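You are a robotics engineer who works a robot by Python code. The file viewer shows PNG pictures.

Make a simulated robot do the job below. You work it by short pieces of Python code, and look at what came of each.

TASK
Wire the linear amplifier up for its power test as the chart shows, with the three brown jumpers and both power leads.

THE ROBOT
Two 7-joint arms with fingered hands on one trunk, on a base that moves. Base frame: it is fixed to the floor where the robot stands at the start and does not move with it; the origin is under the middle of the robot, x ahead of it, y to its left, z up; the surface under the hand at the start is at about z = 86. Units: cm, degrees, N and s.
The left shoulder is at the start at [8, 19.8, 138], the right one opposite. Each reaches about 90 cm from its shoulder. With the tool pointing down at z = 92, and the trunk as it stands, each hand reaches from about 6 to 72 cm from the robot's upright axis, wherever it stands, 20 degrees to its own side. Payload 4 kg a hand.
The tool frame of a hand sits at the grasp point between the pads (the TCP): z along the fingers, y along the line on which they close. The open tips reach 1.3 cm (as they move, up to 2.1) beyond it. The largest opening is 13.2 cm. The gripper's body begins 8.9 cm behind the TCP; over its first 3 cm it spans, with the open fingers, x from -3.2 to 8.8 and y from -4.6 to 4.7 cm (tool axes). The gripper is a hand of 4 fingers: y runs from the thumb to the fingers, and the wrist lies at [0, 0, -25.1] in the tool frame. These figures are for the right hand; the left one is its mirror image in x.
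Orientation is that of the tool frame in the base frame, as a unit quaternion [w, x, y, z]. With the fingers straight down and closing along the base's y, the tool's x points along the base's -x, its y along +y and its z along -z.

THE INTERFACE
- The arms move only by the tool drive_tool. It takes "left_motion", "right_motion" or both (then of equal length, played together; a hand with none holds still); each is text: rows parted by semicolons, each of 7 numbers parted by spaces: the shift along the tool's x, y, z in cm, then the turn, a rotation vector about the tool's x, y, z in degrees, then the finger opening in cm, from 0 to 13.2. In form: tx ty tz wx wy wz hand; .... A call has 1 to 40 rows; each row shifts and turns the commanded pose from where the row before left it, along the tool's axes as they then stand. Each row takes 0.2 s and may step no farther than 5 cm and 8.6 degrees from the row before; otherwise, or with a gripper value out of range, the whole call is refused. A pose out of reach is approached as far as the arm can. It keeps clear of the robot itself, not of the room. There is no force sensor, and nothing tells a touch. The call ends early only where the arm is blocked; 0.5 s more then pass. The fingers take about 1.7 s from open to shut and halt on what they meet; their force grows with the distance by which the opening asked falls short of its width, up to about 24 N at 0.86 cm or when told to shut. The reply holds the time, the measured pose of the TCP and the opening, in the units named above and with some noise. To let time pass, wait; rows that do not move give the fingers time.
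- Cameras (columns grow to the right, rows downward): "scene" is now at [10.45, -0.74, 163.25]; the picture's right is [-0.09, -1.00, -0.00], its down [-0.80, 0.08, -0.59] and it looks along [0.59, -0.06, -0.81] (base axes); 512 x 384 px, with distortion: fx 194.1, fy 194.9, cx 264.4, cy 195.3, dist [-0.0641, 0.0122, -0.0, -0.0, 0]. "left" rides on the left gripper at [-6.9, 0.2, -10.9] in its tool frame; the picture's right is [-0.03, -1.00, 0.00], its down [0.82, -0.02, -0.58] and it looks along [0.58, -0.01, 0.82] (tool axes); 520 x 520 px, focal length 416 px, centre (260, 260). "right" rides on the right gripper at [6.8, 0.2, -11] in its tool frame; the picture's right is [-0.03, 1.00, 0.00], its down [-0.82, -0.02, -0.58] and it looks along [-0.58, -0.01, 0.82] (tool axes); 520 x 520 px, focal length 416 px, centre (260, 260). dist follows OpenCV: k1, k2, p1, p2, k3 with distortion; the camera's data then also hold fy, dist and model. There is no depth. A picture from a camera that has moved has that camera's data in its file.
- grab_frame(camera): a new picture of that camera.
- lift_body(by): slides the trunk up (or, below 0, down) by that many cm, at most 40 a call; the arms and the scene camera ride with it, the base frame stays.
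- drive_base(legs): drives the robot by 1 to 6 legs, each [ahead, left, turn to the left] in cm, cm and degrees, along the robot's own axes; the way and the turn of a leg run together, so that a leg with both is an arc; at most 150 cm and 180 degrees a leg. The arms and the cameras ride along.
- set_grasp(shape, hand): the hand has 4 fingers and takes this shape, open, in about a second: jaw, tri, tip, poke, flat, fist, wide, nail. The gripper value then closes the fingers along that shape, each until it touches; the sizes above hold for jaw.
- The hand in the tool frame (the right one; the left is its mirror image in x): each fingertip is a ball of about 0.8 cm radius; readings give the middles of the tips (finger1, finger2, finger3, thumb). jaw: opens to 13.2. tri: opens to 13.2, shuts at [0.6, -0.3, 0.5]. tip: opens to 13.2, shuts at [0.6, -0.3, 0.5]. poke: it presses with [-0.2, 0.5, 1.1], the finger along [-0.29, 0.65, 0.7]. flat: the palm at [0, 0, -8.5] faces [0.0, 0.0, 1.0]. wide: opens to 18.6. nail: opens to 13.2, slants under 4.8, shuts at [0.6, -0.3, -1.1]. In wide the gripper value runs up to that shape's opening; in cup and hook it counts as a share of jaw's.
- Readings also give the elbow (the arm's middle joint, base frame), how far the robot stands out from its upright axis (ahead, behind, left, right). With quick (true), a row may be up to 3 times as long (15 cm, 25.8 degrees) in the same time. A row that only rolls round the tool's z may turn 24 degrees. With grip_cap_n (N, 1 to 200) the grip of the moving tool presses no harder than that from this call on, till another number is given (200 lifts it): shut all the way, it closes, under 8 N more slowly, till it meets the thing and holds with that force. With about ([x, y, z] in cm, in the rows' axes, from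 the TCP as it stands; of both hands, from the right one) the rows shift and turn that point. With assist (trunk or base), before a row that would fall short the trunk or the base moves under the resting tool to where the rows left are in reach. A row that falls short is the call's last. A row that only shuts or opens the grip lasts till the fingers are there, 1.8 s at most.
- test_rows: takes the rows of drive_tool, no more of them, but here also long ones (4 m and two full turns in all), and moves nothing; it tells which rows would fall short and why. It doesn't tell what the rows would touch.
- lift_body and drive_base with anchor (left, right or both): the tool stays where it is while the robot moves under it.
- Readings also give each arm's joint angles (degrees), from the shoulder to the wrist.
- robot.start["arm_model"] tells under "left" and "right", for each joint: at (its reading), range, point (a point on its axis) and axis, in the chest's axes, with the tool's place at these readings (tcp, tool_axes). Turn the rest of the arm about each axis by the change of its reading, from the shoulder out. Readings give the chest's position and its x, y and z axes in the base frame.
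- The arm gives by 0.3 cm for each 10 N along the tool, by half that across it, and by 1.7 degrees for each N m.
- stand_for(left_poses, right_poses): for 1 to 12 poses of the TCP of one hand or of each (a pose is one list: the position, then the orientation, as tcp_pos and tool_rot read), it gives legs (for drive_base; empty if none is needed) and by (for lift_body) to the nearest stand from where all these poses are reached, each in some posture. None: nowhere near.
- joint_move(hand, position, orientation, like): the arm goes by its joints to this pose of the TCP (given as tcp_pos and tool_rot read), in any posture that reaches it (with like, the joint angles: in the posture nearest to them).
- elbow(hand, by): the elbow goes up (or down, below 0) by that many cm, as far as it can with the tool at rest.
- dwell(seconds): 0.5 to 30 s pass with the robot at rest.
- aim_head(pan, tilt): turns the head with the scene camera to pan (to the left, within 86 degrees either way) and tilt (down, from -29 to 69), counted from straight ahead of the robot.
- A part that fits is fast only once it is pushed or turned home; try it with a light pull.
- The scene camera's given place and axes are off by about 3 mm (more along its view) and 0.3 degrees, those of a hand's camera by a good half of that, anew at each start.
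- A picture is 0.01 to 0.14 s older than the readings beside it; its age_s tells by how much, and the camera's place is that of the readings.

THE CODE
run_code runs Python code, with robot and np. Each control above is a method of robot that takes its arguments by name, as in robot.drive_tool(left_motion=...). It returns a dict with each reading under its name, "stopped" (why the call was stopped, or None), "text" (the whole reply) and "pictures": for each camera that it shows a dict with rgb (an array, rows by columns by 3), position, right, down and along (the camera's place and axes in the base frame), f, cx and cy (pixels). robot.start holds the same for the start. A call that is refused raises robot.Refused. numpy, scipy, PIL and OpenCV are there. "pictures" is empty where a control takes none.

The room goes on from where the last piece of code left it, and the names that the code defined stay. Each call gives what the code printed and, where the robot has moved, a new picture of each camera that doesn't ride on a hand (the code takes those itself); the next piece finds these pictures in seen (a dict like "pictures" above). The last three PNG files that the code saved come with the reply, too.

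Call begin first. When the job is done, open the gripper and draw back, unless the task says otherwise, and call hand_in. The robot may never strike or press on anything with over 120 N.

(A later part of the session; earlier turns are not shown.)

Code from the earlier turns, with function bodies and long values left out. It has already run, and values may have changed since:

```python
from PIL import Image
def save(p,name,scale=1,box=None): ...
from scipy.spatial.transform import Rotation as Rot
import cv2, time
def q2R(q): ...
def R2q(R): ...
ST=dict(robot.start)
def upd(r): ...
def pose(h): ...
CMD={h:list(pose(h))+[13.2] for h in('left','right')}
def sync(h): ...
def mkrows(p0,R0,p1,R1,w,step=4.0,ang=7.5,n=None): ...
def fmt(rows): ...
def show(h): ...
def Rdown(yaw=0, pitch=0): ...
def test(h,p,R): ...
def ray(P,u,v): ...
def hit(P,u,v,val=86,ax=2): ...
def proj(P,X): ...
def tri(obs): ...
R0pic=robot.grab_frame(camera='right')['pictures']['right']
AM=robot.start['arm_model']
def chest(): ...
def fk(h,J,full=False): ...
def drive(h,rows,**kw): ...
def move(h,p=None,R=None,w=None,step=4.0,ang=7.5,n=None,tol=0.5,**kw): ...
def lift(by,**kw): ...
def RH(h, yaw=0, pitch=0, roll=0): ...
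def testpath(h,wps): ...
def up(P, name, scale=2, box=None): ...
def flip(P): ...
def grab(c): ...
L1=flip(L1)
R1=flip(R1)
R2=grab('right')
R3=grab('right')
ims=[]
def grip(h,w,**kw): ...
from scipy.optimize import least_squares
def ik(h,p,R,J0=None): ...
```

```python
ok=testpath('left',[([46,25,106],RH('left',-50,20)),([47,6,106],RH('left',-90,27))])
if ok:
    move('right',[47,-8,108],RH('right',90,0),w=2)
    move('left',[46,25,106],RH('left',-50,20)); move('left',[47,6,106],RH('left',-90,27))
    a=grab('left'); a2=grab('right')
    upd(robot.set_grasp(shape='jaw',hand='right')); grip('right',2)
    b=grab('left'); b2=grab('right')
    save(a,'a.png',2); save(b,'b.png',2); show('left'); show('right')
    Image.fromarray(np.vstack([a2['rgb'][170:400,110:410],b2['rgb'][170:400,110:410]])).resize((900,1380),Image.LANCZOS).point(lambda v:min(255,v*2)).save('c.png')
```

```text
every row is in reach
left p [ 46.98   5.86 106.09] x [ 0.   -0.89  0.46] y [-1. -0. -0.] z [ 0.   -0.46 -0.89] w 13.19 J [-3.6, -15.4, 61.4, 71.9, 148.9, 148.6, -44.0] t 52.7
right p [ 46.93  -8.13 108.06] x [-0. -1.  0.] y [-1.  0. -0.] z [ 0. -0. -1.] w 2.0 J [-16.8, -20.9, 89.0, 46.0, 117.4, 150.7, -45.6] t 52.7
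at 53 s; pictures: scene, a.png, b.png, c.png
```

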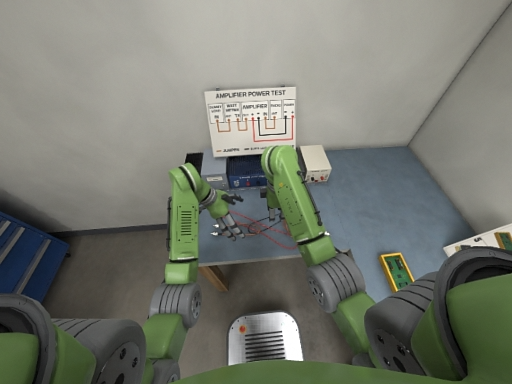

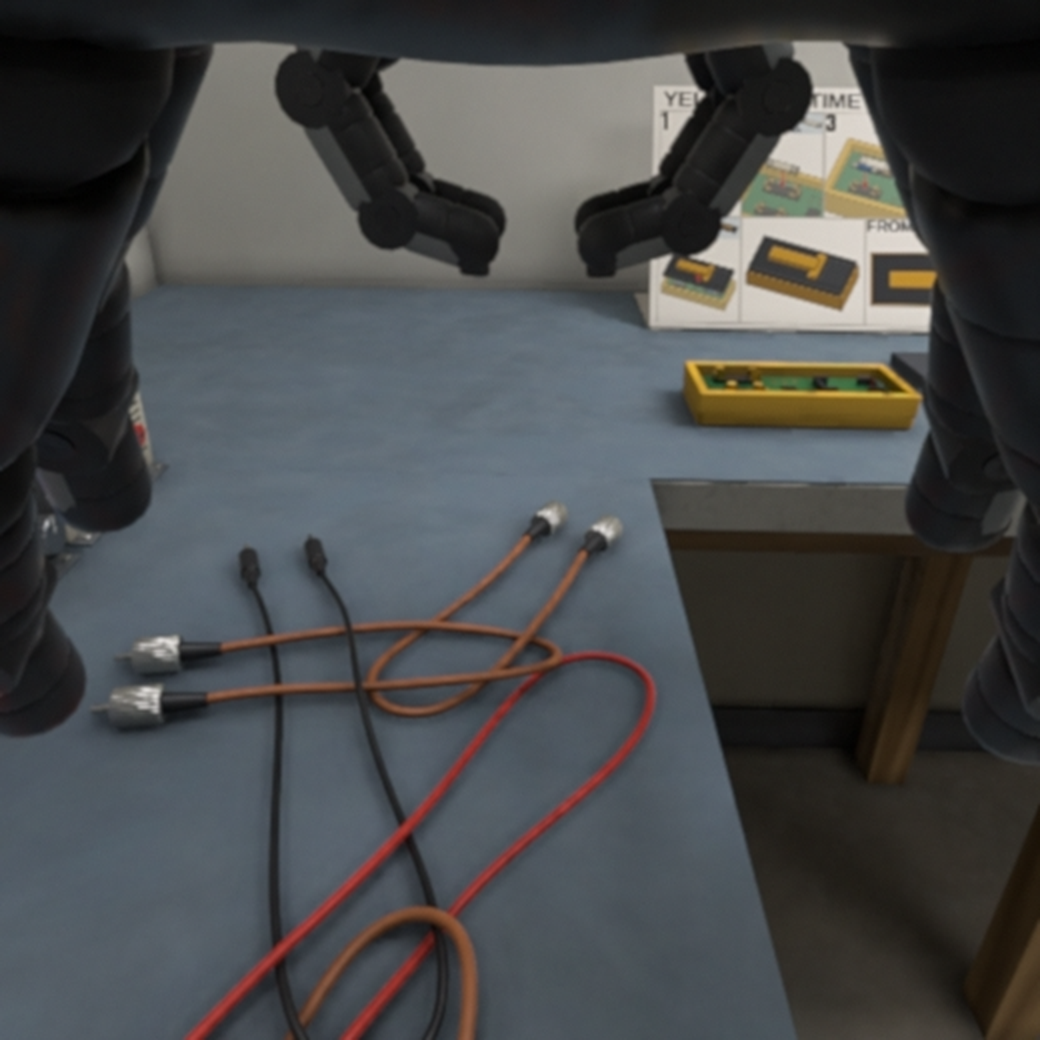

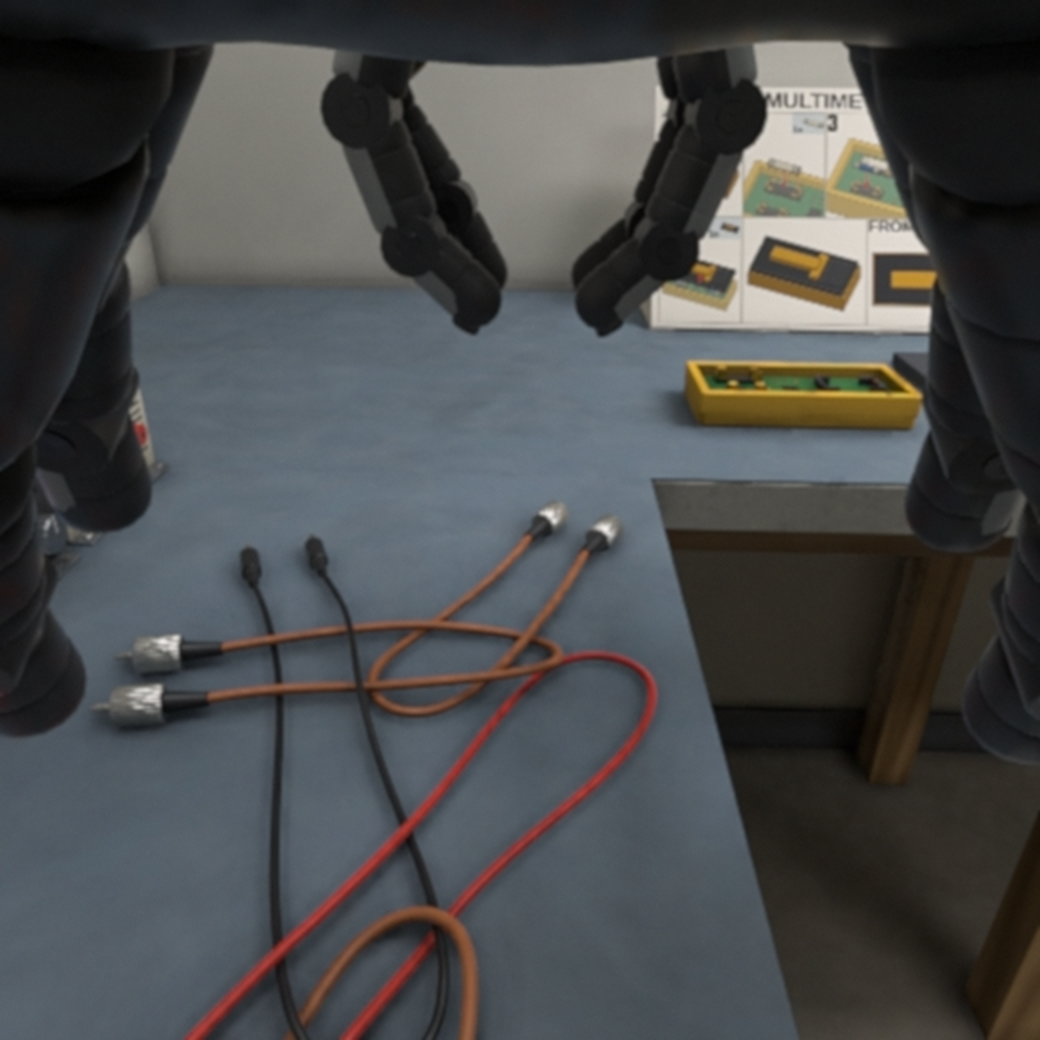

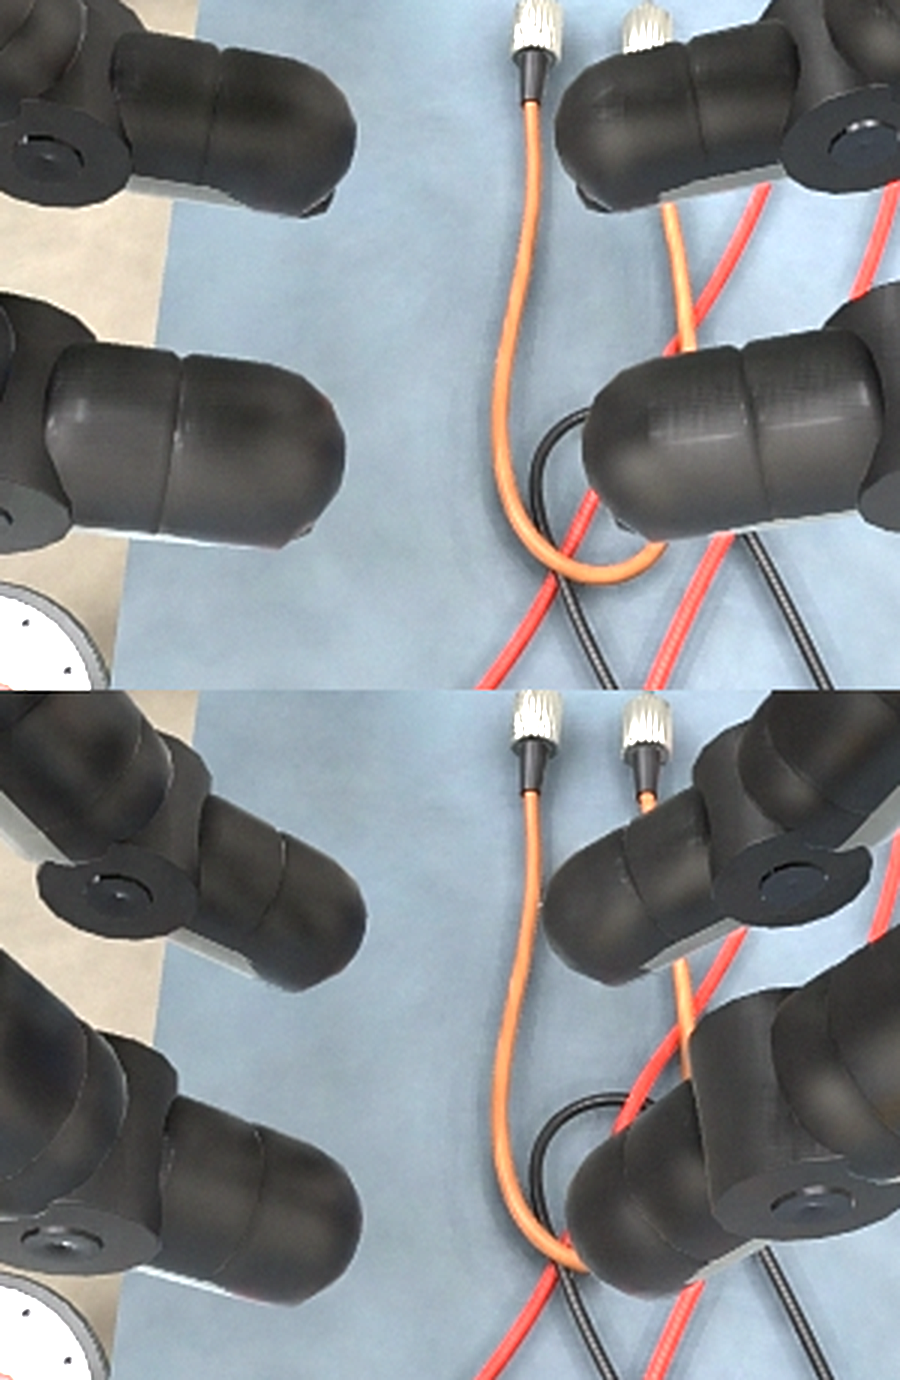

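```python
def T(*o): 
    X,e=tri([(P,u/2,v/2) for P,u,v in o]); return X,e
print('TX',T((R2,180,411),(R3,212,229),(L1,736,391)))
print('OUT',T((R2,316,407),(R3,337,227),(L1,866,396)))
print('+',T((R2,434,407),(R3,444,226)))
print('-',T((R2,537,405),(R3,538,224)))
print('IN',T((R2,657,403),(R3,647,222),(R1,207,412)))
print('ANT',T((R2,797,399),(R3,771,219),(R1,351,410)))
print('flange screw',T((R2,688,451),(R3,678,271),(R1,1040-770,1040-581)))
print('flange screw',T((R2,287,457),(R3,310,275),(L1,1040-237,1040-597)))
print('IN plate TL',T((R2,630,368),(R3,621,188),(R1,1040-859,1040-665)))
print('amp top R',T((R2,727,291),(R3,716,113),(R1,1040-787,1040-738)))
for n,P,u,v in [('P-',R1,667,404),('P+',R1,768,402),('WANT',L1,597,388),('DUM',L1,444,388)]:
    print(n,hit(P,u/2,v/2,90.5))
# plug dims from R0pic (1.5x raw)
for n,pts,z in [('PL',[(224,277),(247,287),(303,307),(348,327)],87),('ban',[(331,589),(347,585),(388,574),(412,568)],86.6)]:
    X=np.array([hit(R0pic,u/1.5,v/1.5,z) for u,v in pts]); print(n,X,np.linalg.norm(np.diff(X,axis=0),axis=1))
```

```text
TX (array([75.13, 14.35, 90.21]), [array([ 1.1, -0.4]), array([-1.2, -0.1]), array([0.1, 0.4])])
OUT (array([75.28,  7.53, 90.08]), [array([1.4, 0.5]), array([-1.3,  0.2]), array([ 0.1, -0.7])])
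+ (array([72.39,  1.31, 92.12]), [array([0.8, 0.4]), array([-0.8, -0.4])])
- (array([73.29, -3.57, 91.49]), [array([1. , 0.1]), array([-0.9, -0.1])])
IN (array([75.03, -9.74, 90.22]), [array([ 0.8, -0.3]), array([-0.7,  0.6]), array([-0. , -0.3])])
ANT (array([ 75.29, -16.87,  90.06]), [array([-0.4,  0. ]), array([0.4, 0.9]), array([-0.1, -1. ])])
flange screw (array([ 75.55, -12.01,  86.55]), [array([ 1.6, -0.3]), array([-1.5,  0. ]), array([0.1, 0.3])])
flange screw (array([75.77,  9.82, 86.45]), [array([1.2, 0. ]), array([-1.2,  0.5]), array([ 0.1, -0.5])])
IN plate TL (array([76.54, -8.38, 91.37]), [array([ 0.2, -0.6]), array([-0.2,  0.5]), array([0. , 0.2])])
amp top R (array([ 76.86, -12.84,  95.35]), [array([1.3, 0.4]), array([-1.3,  0.8]), array([-0.1, -1.1])])
P- [ 74.55 -32.77  90.5 ]
P+ [ 74.55 -37.84  90.5 ]
WANT [74.84 21.62 90.5 ]
DUM [74.58 29.52 90.5 ]
PL [[ 41.32 -32.68  87.  ]
 [ 41.77 -31.84  87.  ]
 [ 42.72 -29.71  87.  ]
 [ 43.69 -27.95  87.  ]] [0.95 2.33 2.01]
ban [[ 61.31 -30.09  86.6 ]
 [ 60.97 -29.13  86.6 ]
 [ 60.04 -26.74  86.6 ]
 [ 59.55 -25.37  86.6 ]] [1.01 2.57 1.45]
at 53 s; pictures: none, as the robot has not moved
```

```python
move('left',[46,25,106],RH('left',-50,20)); move('left',[46,36,106],RH('left',0,15))
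grip('right',13.2)
move('right',[47,-2,98],RH('right',0,0))
A=grab('right'); save(A,'a.png',2)
move('right',[49,-16,98],RH('right',0,0))
B=grab('right'); save(B,'b.png',2); show('right')
```

```text
right p [ 48.71 -16.26  98.15] x [-1.  0.  0.] y [0. 1. 0.] z [ 0.  0. -1.] w 13.11 J [-4.9, -8.9, 48.4, 71.1, 123.9, 143.1, 38.7] t 62.9
at 63 s; pictures: scene, a.png, b.png
```

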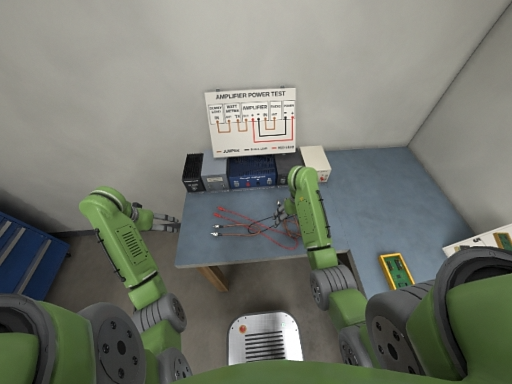

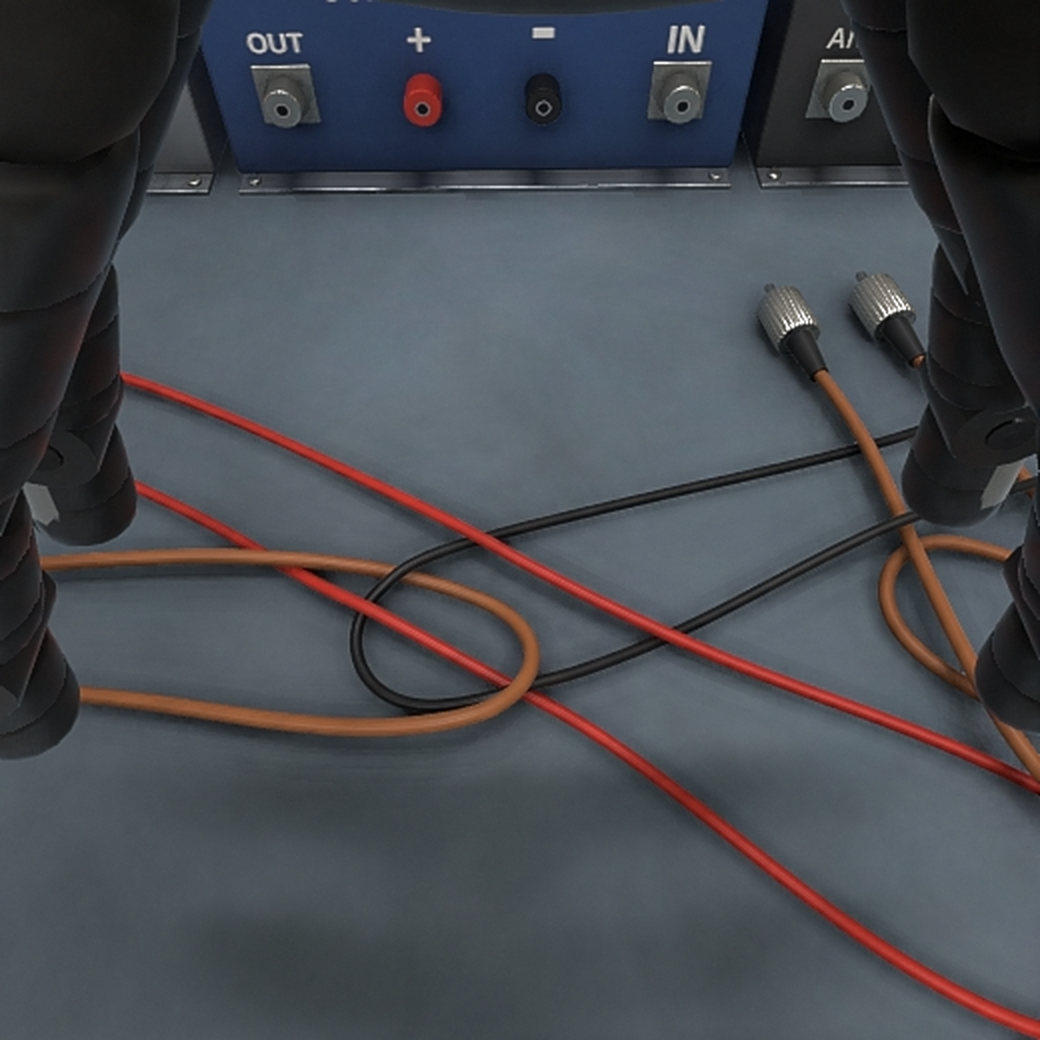

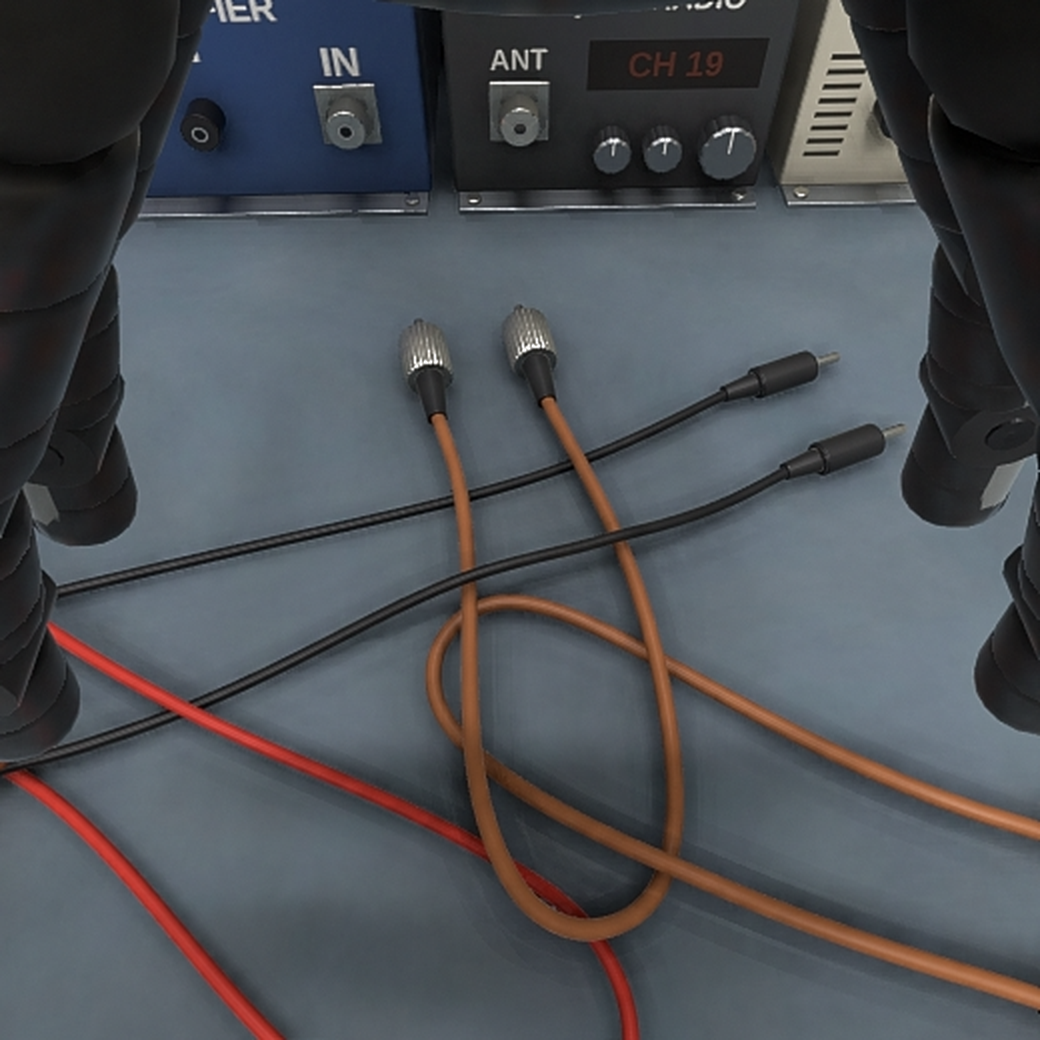

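```python
move('right',[49,-26,104],RH('right',0,5))
S=grab('scene'); save(S,'s.png',5,(170,230,390,384))
print(robot.stand_for(right_poses=[[72.5,-38,90.5]+R2q(RH('right')),[72.5,2,90.5]+R2q(RH('right')),[43,-30,87.5]+R2q(RH('right',-113))],left_poses=[[72.5,30,90.5]+R2q(RH('left')),[72.5,7,90.5]+R2q(RH('left')),[50,18,87.5]+R2q(RH('left',90))])['text'])
```

```text
legs: [[22.5, 0.0, 0.0], [0.0, 0.0, 15.0]]
by: -10.0
at 64 s; pictures: scene, s.png
```

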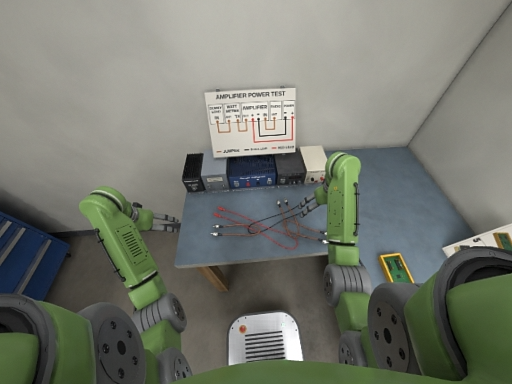

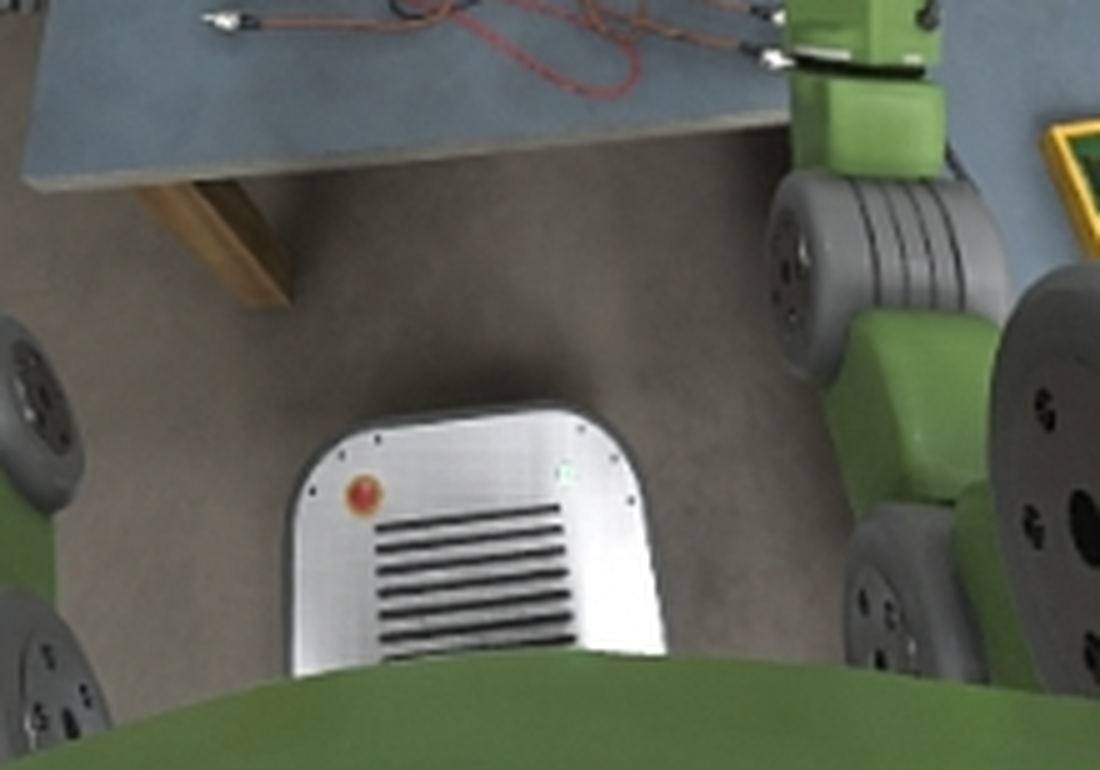

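```python
for n,u,v,z in [('legfoot',293,303,0),('legfootL',250,308,0),('baseF',470,405,25),('baseL',285,560,25),('baseR',655,560,25)]:
    print(n,hit(S,170+u/5,230+v/5,z))
print(hit(b,868/2,782/2,0),hit(b,905/2,784/2,0),hit(b,975/2,1010/2,0), hit(b,652/2,480/2,86))
c0=list(ST['chest position'])
for dx,dz in[(15,0),(15,-8),(18,-5),(20,0),(20,-5)]:
    ST['chest position']=[c0[0]+dx,c0[1],c0[2]+dz]
    print('stand',dx,dz)
    for h,p,yaw in[('right',[72.5,-38,90.7],0),('right',[72.5,-10,90.7],0),('right',[72.5,2,90.7],0),('right',[43,-30,87.5],-113),('right',[65,-15,95],0),('right',[55,-15,102],0),('left',[72.5,30,90.7],0),('left',[72.5,2,90.7],0),('left',[50,18,87.5],90)]:
        print('  ',h,p,ik(h,np.array(p),RH(h,yaw)))
ST['chest position']=c0
```

```text
legfoot [42.25 25.12  0.  ]
legfootL [42.08 32.01  0.  ]
baseF [23.09 -1.64 25.  ]
baseL [ 8.37 22.2  25.  ]
baseR [  4.16 -22.33  25.  ]
[-15.4  -97.56   0.  ] [-22.04 -97.32   0.  ] [-15.59 -55.1    0.  ] [ 37.87 -41.18  86.  ]
stand 15 0
   right [72.5, -38, 90.7] (array([ 20.,  25.,  23.,  41., 145., 109.,  35.]), 0.0)
   right [72.5, -10, 90.7] (array([-11.,  18.,  27.,  48., 143., 114.,  64.]), 0.0)
   right [72.5, 2, 90.7] (array([-24.,  31.,  18.,  40., 146., 107.,  79.]), 0.0)
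   right [43, -30, 87.5] (array([ 28., -38.,  33., 102., 140., 119., 135.]), 0.0)
   right [65, -15, 95] (array([ -6.,  -5.,  43.,  68., 131., 134.,  47.]), 0.0)
   right [55, -15, 102] (array([ -8., -32.,  65.,  83., 112., 157.,  30.]), 0.0)
   left [72.5, 30, 90.7] (array([ 12.,  20.,  22.,  52., 142., 115.,  40.]), 0.0)
   left [72.5, 2, 90.7] (array([-20.,  27.,  17.,  48., 144., 112.,  73.]), 0.0)
   left [50, 18, 87.5] (array([ -4., -26.,  27.,  99., 137., 123., 141.]), 0.0)
stand 15 -8
   right [72.5, -38, 90.7] (array([ 20.,  22.,  34.,  46., 135., 128.,  24.]), 0.0)
   right [72.5, -10, 90.7] (array([-11.,  16.,  36.,  54., 131., 133.,  52.]), 0.0)
   right [72.5, 2, 90.7] (array([-24.,  27.,  28.,  47., 135., 127.,  69.]), 0.0)
   right [43, -30, 87.5] (array([ 28., -36.,  32., 116., 121., 146., 117.]), 0.0)
   right [65, -15, 95] (array([ -6.,  -8.,  57.,  65., 115., 154.,  31.]), 0.0)
   right [55, -15, 102] (array([ -8., -45.,  93.,  72., 108., 162.,  26.]), 0.75)
   left [72.5, 30, 90.7] (array([ 12.,  17.,  32.,  57., 130., 134.,  28.]), 0.0)
   left [72.5, 2, 90.7] (array([-20.,  24.,  25.,  55., 132., 132.,  62.]), 0.0)
   left [50, 18, 87.5] (array([ -4., -24.,  27., 112., 116., 153., 120.]), 0.0)
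stand 18 -5
   right [72.5, -38, 90.7] (array([ 22.,  14.,  36.,  51., 136., 125.,  24.]), 0.0)
   right [72.5, -10, 90.7] (array([-12.,   8.,  37.,  58., 133., 130.,  55.]), 0.0)
   right [72.5, 2, 90.7] (array([-25.,  19.,  30.,  51., 136., 125.,  71.]), 0.0)
   right [43, -30, 87.5] (array([ 32., -42.,  32., 114., 132., 132., 123.]), 0.0)
   right [65, -15, 95] (array([ -7., -13.,  54.,  73., 119., 149.,  35.]), 0.0)
   right [55, -15, 102] (array([ -9., -49.,  87.,  79., 108., 162.,  27.]), 0.0)
   left [72.5, 30, 90.7] (array([ 12.,  10.,  33.,  61., 132., 131.,  30.]), 0.0)
   left [72.5, 2, 90.7] (array([-21.,  17.,  27.,  59., 133., 129.,  64.]), 0.0)
   left [50, 18, 87.5] (array([ -4., -31.,  27., 112., 128., 138., 132.]), 0.0)
stand 20 0
   right [72.5, -38, 90.7] (array([ 22.,  11.,  33.,  51., 141., 116.,  29.]), 0.0)
   right [72.5, -10, 90.7] (array([-12.,   5.,  34.,  58., 139., 120.,  61.]), 0.0)
   right [72.5, 2, 90.7] (array([-26.,  16.,  27.,  51., 142., 115.,  78.]), 0.0)
   right [43, -30, 87.5] (array([ 35., -46.,  32., 107., 142., 115., 130.]), 0.0)
   right [65, -15, 95] (array([ -7., -16.,  46.,  77., 128., 137.,  45.]), 0.0)
   right [55, -15, 102] (array([-10., -43.,  65.,  94., 111., 158.,  31.]), 0.0)
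   left [72.5, 30, 90.7] (array([ 13.,   7.,  30.,  62., 138., 122.,  35.]), 0.0)
   left [72.5, 2, 90.7] (array([-22.,  14.,  24.,  59., 139., 119.,  71.]), 0.0)
   left [50, 18, 87.5] (array([ -5., -35.,  26., 106., 139., 120., 144.]), 0.0)
stand 20 -5
   right [72.5, -38, 90.7] (array([ 22.,   9.,  39.,  54., 135., 128.,  22.]), 0.0)
   right [72.5, -10, 90.7] (array([-12.,   3.,  39.,  62., 131., 132.,  54.]), 0.0)
   right [72.5, 2, 90.7] (array([-26.,  14.,  33.,  55., 134., 128.,  70.]), 0.0)
   right [43, -30, 87.5] (array([ 35., -45.,  32., 117., 133., 130., 121.]), 0.0)
   right [65, -15, 95] (array([ -7., -18.,  56.,  76., 117., 151.,  35.]), 0.0)
   right [55, -15, 102] (array([-10., -54.,  87.,  85., 108., 162.,  27.]), 0.0)
   left [72.5, 30, 90.7] (array([ 13.,   5.,  36.,  65., 130., 134.,  28.]), 0.0)
   left [72.5, 2, 90.7] (array([-22.,  12.,  29.,  63., 131., 132.,  63.]), 0.0)
   left [50, 18, 87.5] (array([ -5., -34.,  26., 115., 129., 136., 134.]), 0.0)
at 64 s; pictures: none, as the robot has not moved
```

```python
def base(legs,**kw):
    r=upd(robot.drive_base(legs=legs,**kw)); sync('left'); sync('right'); print('base',ST['robot x, y, heading'],ST['chest position']); return r
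base([[17,-3,0]]); show('left'); show('right')
move('left',[58,42,106],RH('left',0,10))
move('right',[62,-13,97],RH('right',0,0))
A=grab('right'); save(A,'a.png',2); show('right'); print(ST['chest position'])
```

```text
base [17.01, -2.92, 0.2] [17.42, -2.92, 143.1]
left p [ 63.03  33.16 106.14] x [ 0.97 -0.    0.26] y [ 0. -1. -0.] z [ 0.26  0.   -0.97] w 13.19 J [27.3, -17.1, 54.7, 87.3, 130.2, 144.2, 8.8] t 66.0
right p [ 66.3  -28.98 104.23] x [-1.   -0.   -0.09] y [-0.  1. -0.] z [ 0.09  0.   -1.  ] w 13.11 J [9.6, -14.3, 61.1, 71.7, 119.8, 149.2, 19.7] t 66.0
right p [ 61.7  -12.9   97.05] x [-1.  0.  0.] y [0. 1. 0.] z [ 0.  0. -1.] w 13.11 J [-14.7, -13.2, 45.4, 79.2, 122.3, 144.8, 47.3] t 69.9
[17.17, -2.86, 143.28]
at 70 s; pictures: scene, a.png
```

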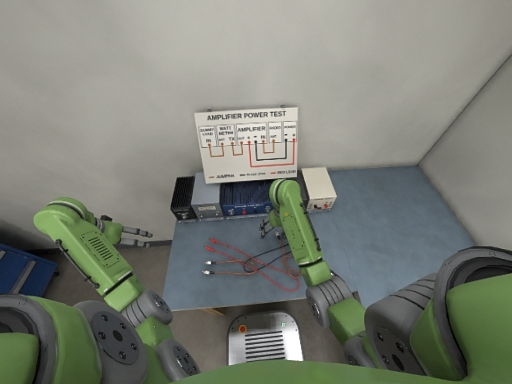

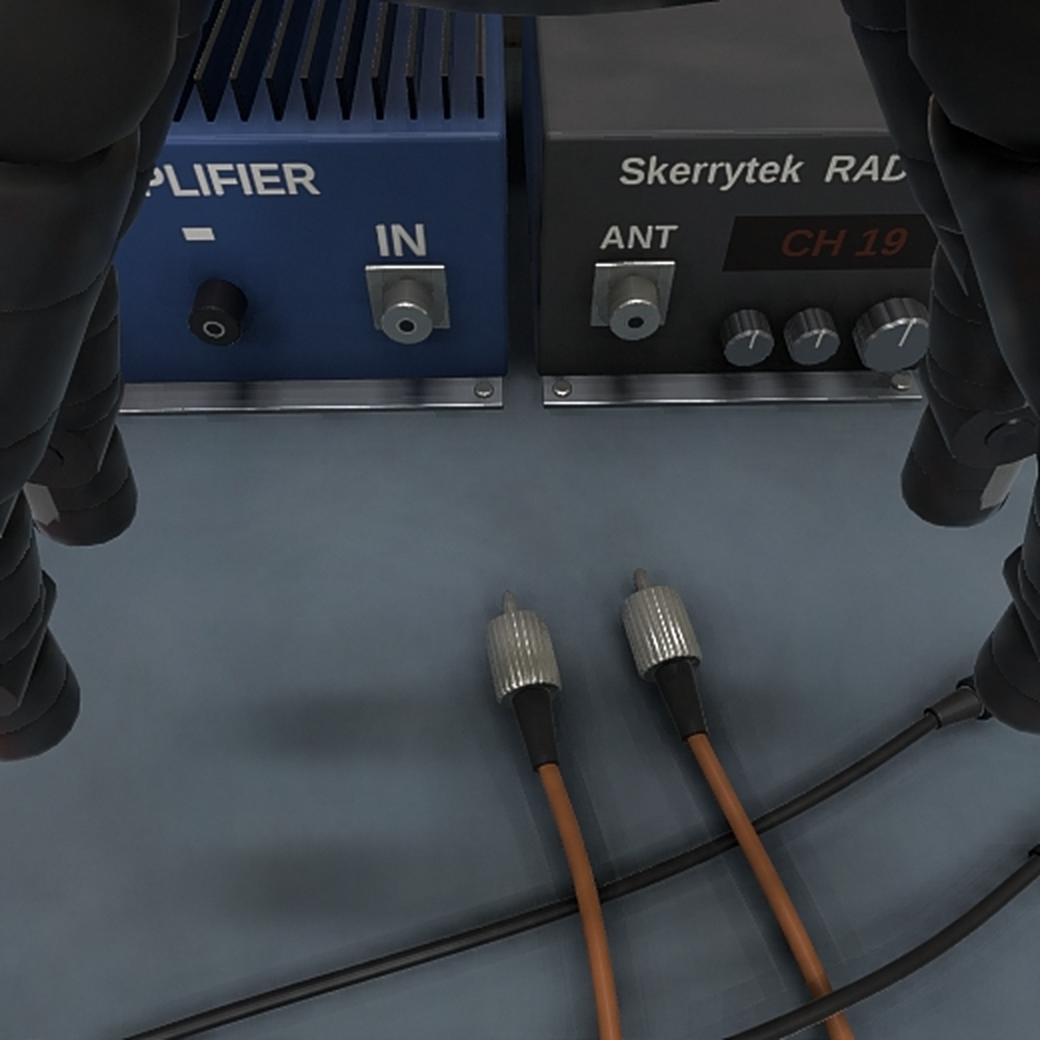

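```python
rows=[]
for i in range(10):
    upd(robot.dwell(seconds=0.5)); P=grab('right')
    p,R=pose('right'); pf,Rf=fk('right',ST['right_joint angles'])
    print(p,np.degrees(Rot.from_matrix(R@CMD['right'][1].T).as_rotvec()),'cam',P['position'],np.array2string(P['along'],precision=4),'fk',pf,ST['chest position'],ST['robot x, y, heading'])
    rows.append(P['rgb'].astype(float))
print(CMD['right'][0])
print([cv2.phaseCorrelate(rows[0].mean(2),r_.mean(2))[0] for r_ in rows[1:4]])
```

```text
[ 61.7  -12.91  97.03] [ 0.   -0.11 -0.11] cam [ 54.91 -12.72 108.03] [ 0.5774 -0.0166 -0.8163] fk [ 61.7  -12.92  97.2 ] [17.16, -2.88, 143.28] [17.0, -2.92, 0.2]
[ 61.69 -12.91  97.03] [ 0.   -0.11 -0.11] cam [ 54.91 -12.73 108.03] [ 0.5774 -0.0166 -0.8163] fk [ 61.7  -12.92  97.2 ] [17.16, -2.88, 143.28] [17.0, -2.92, 0.2]
[ 61.7  -12.91  97.03] [ 0.   -0.11 -0.11] cam [ 54.91 -12.73 108.03] [ 0.5774 -0.0166 -0.8163] fk [ 61.71 -12.92  97.2 ] [17.17, -2.88, 143.28] [17.0, -2.92, 0.2]
[ 61.7  -12.91  97.03] [ 0.   -0.11 -0.11] cam [ 54.91 -12.73 108.03] [ 0.5774 -0.0166 -0.8163] fk [ 61.71 -12.92  97.2 ] [17.17, -2.88, 143.28] [17.0, -2.92, 0.2]
[ 61.7  -12.91  97.03] [ 0.   -0.11 -0.11] cam [ 54.91 -12.73 108.03] [ 0.5774 -0.0166 -0.8163] fk [ 61.71 -12.92  97.2 ] [17.17, -2.88, 143.28] [17.0, -2.92, 0.2]
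[ 61.7  -12.91  97.03] [ 0.   -0.11 -0.11] cam [ 54.91 -12.73 108.03] [ 0.5774 -0.0166 -0.8163] fk [ 61.71 -12.92  97.2 ] [17.17, -2.88, 143.28] [17.0, -2.92, 0.2]
[ 61.7  -12.91  97.03] [ 0.   -0.11 -0.11] cam [ 54.91 -12.73 108.03] [ 0.5774 -0.0166 -0.8163] fk [ 61.71 -12.92  97.2 ] [17.17, -2.88, 143.28] [17.0, -2.92, 0.2]
[ 61.7  -12.91  97.03] [ 0.   -0.11 -0.11] cam [ 54.91 -12.73 108.03] [ 0.5774 -0.0166 -0.8163] fk [ 61.71 -12.92  97.2 ] [17.17, -2.88, 143.28] [17.0, -2.92, 0.2]
[ 61.7  -12.91  97.03] [ 0.   -0.11 -0.11] cam [ 54.91 -12.73 108.03] [ 0.5774 -0.0166 -0.8163] fk [ 61.71 -12.92  97.2 ] [17.17, -2.88, 143.28] [17.0, -2.92, 0.2]
[ 61.7  -12.91  97.03] [ 0.   -0.11 -0.11] cam [ 54.91 -12.73 108.03] [ 0.5774 -0.0166 -0.8163] fk [ 61.71 -12.92  97.2 ] [17.17, -2.88, 143.28] [17.0, -2.92, 0.2]
[ 62. -13.  97.]
[(-0.0846301339700517, -0.05121324593250165), (-0.05222121245373046, -0.02043137338023371), (-0.03958921283600603, -0.04032848144180434)]
at 75 s; pictures: scene
```

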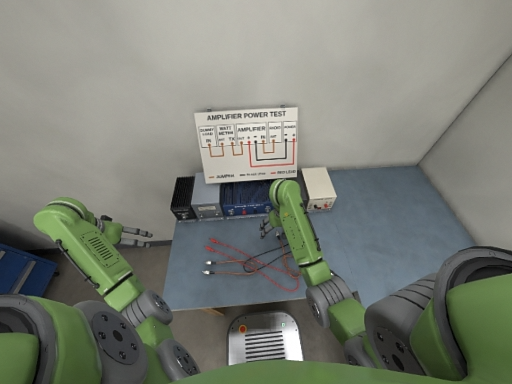

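```python
SOCK={'DUM':[75.1,29.6,90.15],'WANT':[75.1,21.6,90.15],'TX':[75.1,14.35,90.15],'OUT':[75.1,7.5,90.15],'A+':[75.1,1.6,90.15],'A-':[75.1,-3.6,90.15],'IN':[75.1,-9.75,90.15],'ANT':[75.1,-16.85,90.15],'P-':[75.1,-32.9,90.15],'P+':[75.1,-38.0,90.15]}
SOCK={k:np.array(v) for k,v in SOCK.items()}
def projn(P,X):
    d=X-P['position']; z=d@P['along']
    return P['cx']+P['f']*(d@P['right'])/z, P['cy']+P['f']*(d@P['down'])/z
def rectify(P,C,eu,ev,hu,hv,ppc=40):
    a=(np.arange(int(2*hu*ppc))+0.5)/ppc-hu; b=(np.arange(int(2*hv*ppc))+0.5)/ppc-hv
    X=np.array(C,float)+a[None,:,None]*np.array(eu,float)+b[:,None,None]*np.array(ev,float)
    u,v=projn(P,X)
    return cv2.remap(P['rgb'],(u-0.5).astype(np.float32),(v-0.5).astype(np.float32),cv2.INTER_CUBIC)
def findhole(P,name,C=None,rng=0.55):
    C=SOCK[name] if C is None else C; ppc=40
    u,v=proj(P,C)
    if not(15<u<505 and 15<v<505): return None
    im=rectify(P,C,[0,-1,0],[0,0,-1],1.3,1.3,ppc)
    ban=name[-1] in '+-'
    g=im[...,1].astype(np.float32)
    n=41 if ban else 49; yy,xx=(np.mgrid[:n,:n]-n//2)/ppc; rr=np.hypot(xx,yy)
    t=(np.exp(-((rr-0.29)/0.08)**2) if ban else 1/(1+np.exp(-(rr-0.25)/0.04))).astype(np.float32)
    c=cv2.matchTemplate(g,t,cv2.TM_CCOEFF_NORMED)
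    off=(np.arange(c.shape[0])+n/2)/ppc-1.3
    c[(np.abs(off)>rng)[:,None]|(np.abs(off)>rng)[None,:]]=-1
    i,j=np.unravel_index(c.argmax(),c.shape)
    X=C+off[j]*np.array([0,-1,0])+off[i]*np.array([0,0,-1])
    return proj(P,X),float(c.max()),im,X
VIEWS=[]
def view(h,p,R):
    move(h,p,R); P=grab(h); P['cmd']=(CMD[h][0].copy(),CMD[h][1].copy()); P['hand']=h; VIEWS.append(P); return P
for p,yaw,pit in [([66,-13,95],0,0),([64,-13,94],0,25),([65,-7,96],-25,5),([65,-3,95],-10,20),([66,0,96],0,0),([62,3,96],20,15),([65,-10,96],30,10),([65,-20,96],25,10),([65,-28,96],-25,10),([66,-35,95],0,0),([64,-35,94],0,25),([65,-39,96],25,5),([60,-25,97],0,10)]:
    view('right',p,RH('right',yaw,pit))
def solve_socks(views,names,thr=0.6):
    out={};tiles=[]
    for n in names:
        obs=[];row=[]
        for P in views:
            r=findhole(P,n)
            if r and r[1]>thr: obs.append((P,*r[0])); row.append(r[2])
        if len(obs)>=2:
            X,e=tri(obs); out[n]=X; print(n,len(obs),X,'res',np.array(e).ravel())
            row=(row+[np.zeros_like(row[0])]*10)[:10]; tiles.append(np.hstack(row))
    if tiles: Image.fromarray(np.vstack(tiles)).save('a.png')
    return out
o=solve_socks(VIEWS,list(SOCK))
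for P in VIEWS: print(P['tcp'][0]-P['cmd'][0],np.degrees(Rot.from_matrix(P['tcp'][1]@P['cmd'][1].T).as_rotvec()))
```

```text
OUT 3 [75.08  7.52 90.28] res [ 0.8 -0.6 -0.6  0.1 -0.3  0.2]
A+ 4 [75.06  1.54 90.32] res [ 0.6  1.4  0.7 -1.1 -0.5 -0.5 -0.5 -0.1]
A- 8 [75.11 -3.66 90.22] res [ 1.7 -0.6 -2.1 -2.1 -0.5  1.4  0.5  2.3  0.9 -0.6 -0.6  0.4  0.5  0.9  0.2 -1.3]
IN 7 [75.11 -9.67 90.22] res [ 1.5 -0.6 -2.2 -2.  -0.7  1.4  0.1  2.3  1.  -0.2  0.4  1.   0.6 -1.3]
ANT 7 [ 75.09 -16.87  90.23] res [ 1.3 -0.8 -1.7 -2.4 -0.3  1.2  0.1  1.9  0.8  1.3  1.4 -0.8 -0.9  0.2]
P- 5 [ 75.13 -32.79  90.19] res [ 1.7  1.1 -1.9 -0.7  1.8  0.1  0.2 -0.9 -1.2  0.1]
P+ 5 [ 75.07 -38.    90.23] res [ 1.6  0.9 -1.9 -0.8  1.1 -0.   0.6 -0.7 -1.   0.1]
[-0.02  0.01  0.  ] [-0.11  0.23 -0.23]
[-0.1  -0.02  0.08] [-0.31 -0.18 -0.19]
[-0.21 -0.1   0.07] [-0.07 -0.04 -0.1 ]
[-0.2  -0.08 -0.02] [-0.22 -0.1  -0.05]
[-0.23  0.04  0.14] [ 0.   -0.23 -0.23]
[-0.08 -0.07  0.1 ] [-0.36 -0.24 -0.18]
[ 0.03 -0.04  0.1 ] [-0.03  0.25  0.15]
[-0.33  0.05 -0.37] [ 0.17 -0.19  0.06]
[-0.39  0.09  0.13] [ 0.01  0.   -0.28]
[-0.06  0.06  0.07] [ 0.46  0.11 -0.23]
[-0.16  0.15  0.05] [ 0.16 -0.18 -0.2 ]
[-0.04  0.05  0.07] [-0.1  -0.3  -0.16]
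[-0.29 -0.06  0.24] [-0.09  0.02 -0.24]
at 93 s; pictures: scene, a.png
```

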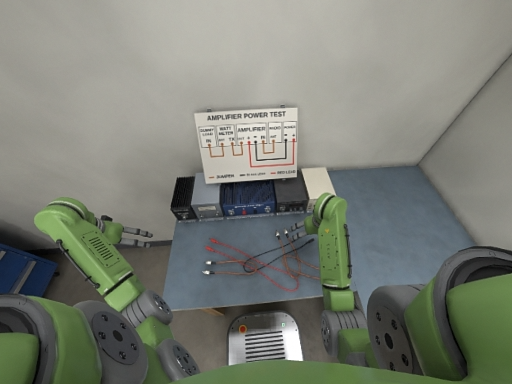

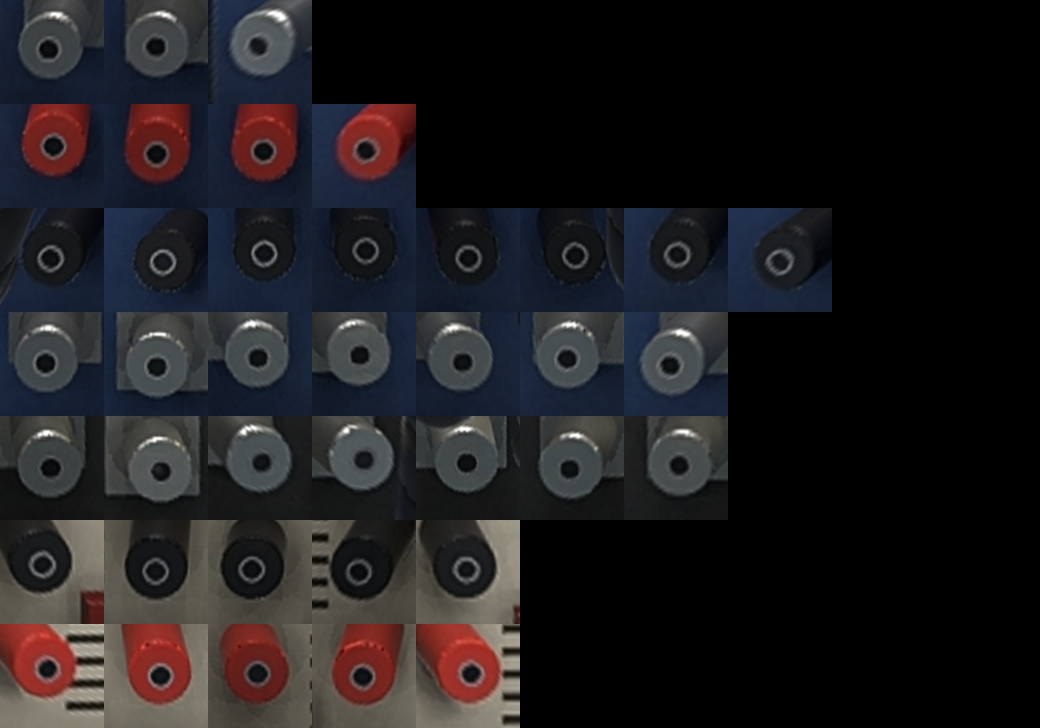

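```python
for k,v in o.items(): SOCK[k]=np.array([75.1,v[1],90.22])
for k in SOCK: SOCK[k][2]=90.22
def mount(views):
    ps=[];Rs=[]
    for P in views:
        p,R=P['tcp']; ps.append(R.T@(P['position']-p)); Rs.append(R.T@np.array([P['right'],P['down'],P['along']]).T)
    return np.mean(ps,0),Rot.from_matrix(np.array(Rs)).mean().as_matrix(),np.std(ps,0)
m=mount(VIEWS); print(m); MOUNT={'right':m[:2]}
def withpose(P,p,R,h='right'):
    Q=dict(P); mp,mR=MOUNT[h]; Q['position']=p+R@mp; C=R@mR; Q['right'],Q['down'],Q['along']=C[:,0],C[:,1],C[:,2]; return Q
for a in (0,0.5):
    VV=[]
    for P in VIEWS:
        pc,Rc=P['cmd']; pm,Rm=P['tcp']
        R=Rot.from_rotvec(a*Rot.from_matrix(Rm@Rc.T).as_rotvec()).as_matrix()@Rc
        VV.append(withpose(P,pc+a*(pm-pc),R))
    solve_socks(VV,list(SOCK))
import os; os.remove('a.png')
```

```text
(array([  6.84,   0.17, -10.95]), array([[ 0.03,  0.82, -0.58],
       [-1.  ,  0.02, -0.01],
       [ 0.  ,  0.58,  0.82]]), array([0.1 , 0.06, 0.11]))
OUT 3 [75.09  7.61 90.17] res [-0.9  0.3  0.7  0.   0.1 -0. ]
A+ 4 [75.06  1.59 90.2 ] res [-1.1  1.1 -0.3  0.4  1.4 -0.6  0.2 -0.3]
A- 8 [75.26 -3.55 90.15] res [ 0.6  0.4 -0.1  0.1  1.3 -1.  -1.6 -0.4 -0.9 -1.3  1.2 -2.2  1.3 -1.9 -1.9  5.2]
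IN 7 [75.31 -9.59 90.13] res [ 0.  -0.1  0.2 -0.4  1.3 -1.1 -1.2 -0.7 -0.6 -1.5  1.6 -2.4 -2.1  5.1]
ANT 7 [ 75.39 -16.84  90.06] res [-1.1 -0.5  0.2 -0.7  1.3 -1.3 -1.5 -0.7  1.3 -2.8 -2.   5.7  0.7 -0.3]
P- 5 [ 75.4  -32.77  90.04] res [-0.7  3.4 -1.2  0.4 -1.  -2.   1.9 -0.6  1.9 -0.5]
P+ 5 [ 75.42 -38.    90.04] res [-0.8  3.4 -1.5  0.5 -1.3 -1.7  2.1 -0.8  2.6 -0.7]
OUT 3 [75.06  7.59 90.22] res [-0.   0.1  0.   0.2  0.  -0.3]
A+ 4 [75.02  1.57 90.22] res [-1.3  0.3  0.6  0.2  0.5 -0.1  0.2 -0.2]
A- 8 [75.13 -3.61 90.21] res [ 0.1  0.9 -0.3  0.5  1.  -0.8 -1.6 -0.9  0.3 -1.1  0.4 -1.   1.1 -1.  -1.   3. ]
IN 7 [75.18 -9.62 90.19] res [-0.3  0.5 -0.4  0.   1.4 -0.9 -1.3 -1.1 -0.2 -0.8  1.3 -1.4 -1.1  3.2]
ANT 7 [ 75.24 -16.86  90.14] res [-0.7  0.1 -0.1 -0.   1.  -1.1 -1.3 -1.2  1.5 -1.6 -1.   3.5 -0.   0.3]
P- 5 [ 75.25 -32.78  90.15] res [-0.9  2.  -0.8  0.8  0.2 -2.1  1.   0.2  0.9 -0.3]
P+ 5 [ 75.26 -37.99  90.15] res [-1.2  2.2 -0.7  0.8 -0.3 -2.2  1.1  0.1  1.4 -0.3]
at 93 s; pictures: none, as the robot has not moved
```

```python
from PIL import ImageDraw
def top(P,C,hx=4,hy=4,ppc=60,grid=True,yaw=0):
    c,s_=np.cos(np.radians(yaw)),np.sin(np.radians(yaw))
    im=Image.fromarray(rectify(P,C,[s_,-c,0],[-c,-s_,0],hy,hx,ppc)); d=ImageDraw.Draw(im)
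    if grid:
        for k in range(-int(hy),int(hy)+1):
            for j in range(-int(hx),int(hx)+1):
                u=(hy+k)*ppc; v=(hx+j)*ppc; r=4 if (k or j) else 9
                d.line([u-r,v,u+r,v],fill=(255,255,0)); d.line([u,v-r,u,v+r],fill=(255,255,0))
    return np.array(im)
ims=[top(P,[66,-15,87],4,4) for P in (A,VIEWS[0],VIEWS[2],VIEWS[8],VIEWS[12],VIEWS[7])]
Image.fromarray(np.vstack([np.hstack(ims[:3]),np.hstack(ims[3:])])).save('a.png')
```

```text
at 93 s; pictures: a.png
```

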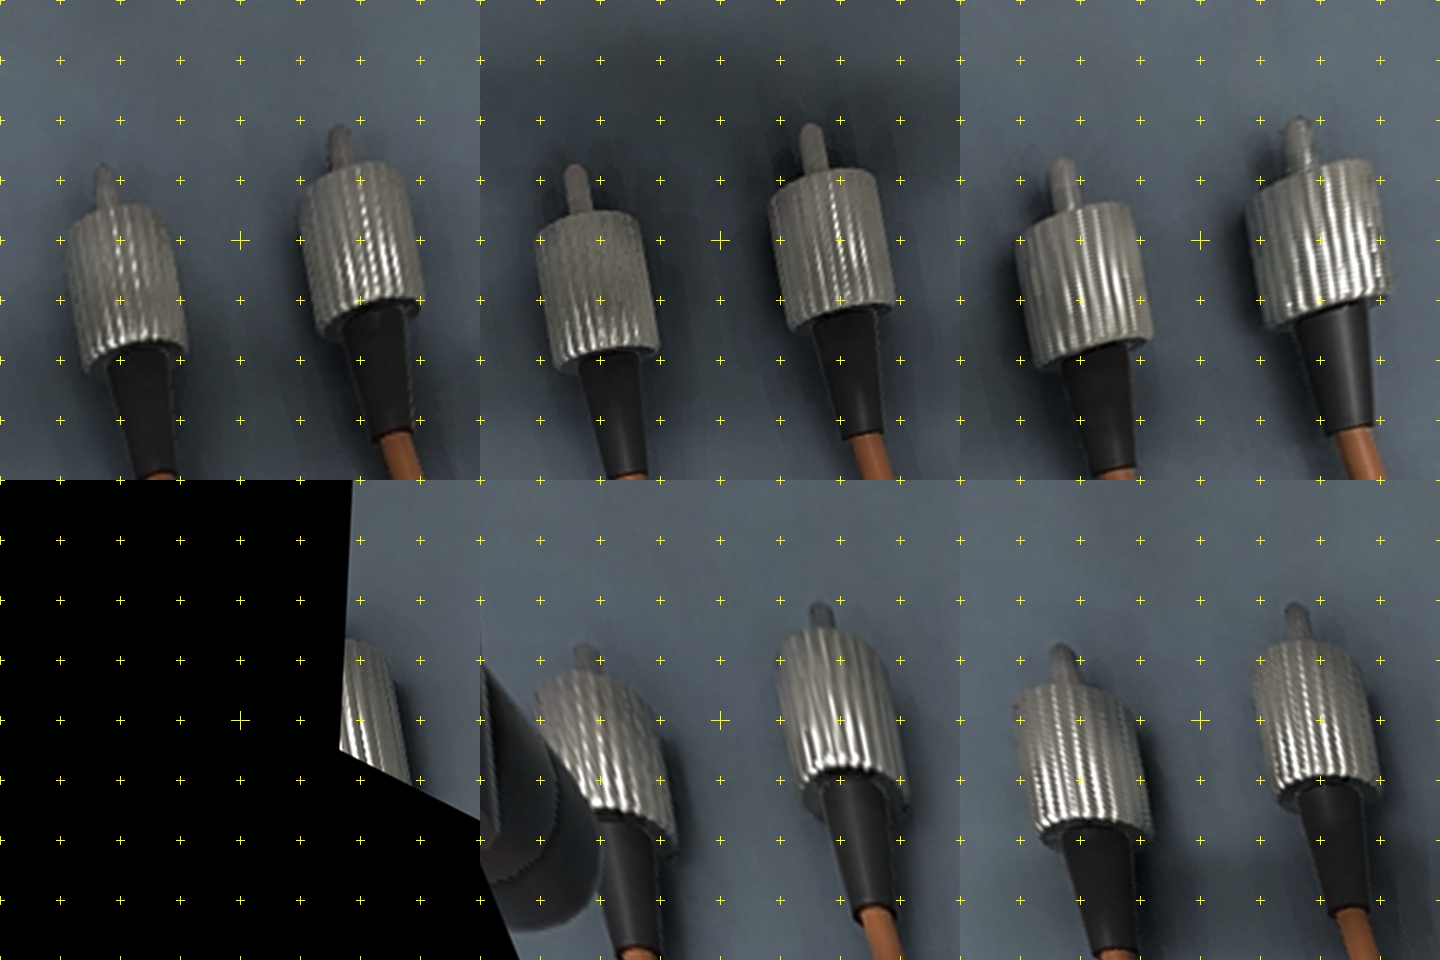

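```python
def toolcam(P,h='right'):
    return withpose(P,np.zeros(3),np.eye(3),h)
MOUNT['right']=(A['tcp'][1].T@(A['position']-A['tcp'][0]),m[1]); print(MOUNT['right'][0])
def gridim(im,ppc,h1,h2):
    im=Image.fromarray(im); d=ImageDraw.Draw(im)
    for k in range(-int(h1),int(h1)+1):
        for j in range(-int(h2),int(h2)+1):
            u=(h1+k)*ppc; v=(h2+j)*ppc; r=3 if (k or j) else 9
            d.line([u-r,v,u+r,v],fill=(255,255,0)); d.line([u,v-r,u,v+r],fill=(255,255,0))
    return np.array(im)
def gam(im,g=0.6): return (255*(im/255.)**g).astype(np.uint8)
move('right',[62,-17,97],RH('right',0,0))
ims=[]
for sh in ['jaw','tip','tri']:
    upd(robot.set_grasp(shape=sh,hand='right')); grip('right',2.5); upd(robot.dwell(seconds=1)); print(sh,ST['right_width'],ST['right_fingertips'])
    P=grab('right'); ims.append(gridim(gam(rectify(toolcam(P),[2.65,0,-1],[0,-1,0],[0,0,1],6,3,70)),70,6,3))
Image.fromarray(np.vstack(ims)).save('a.png')
```

```text
[  6.79   0.17 -10.99]
jaw 2.48 [[1.81, 2.03, 0.51], [-1.76, 2.12, 0.5], [-1.8, -2.0, 0.45], [1.88, -2.16, 0.5]]
tip 2.41 [[1.85, 1.95, 0.53], [-1.79, 2.0, 0.4], [-1.76, -1.97, 0.54], [1.84, -2.08, 0.55]]
tri 2.43 [[1.75, 2.01, 0.47], [-1.76, 1.98, 0.49], [-1.8, -2.06, 0.49], [1.75, -1.97, 0.47]]
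at 108 s; pictures: scene, a.png
```

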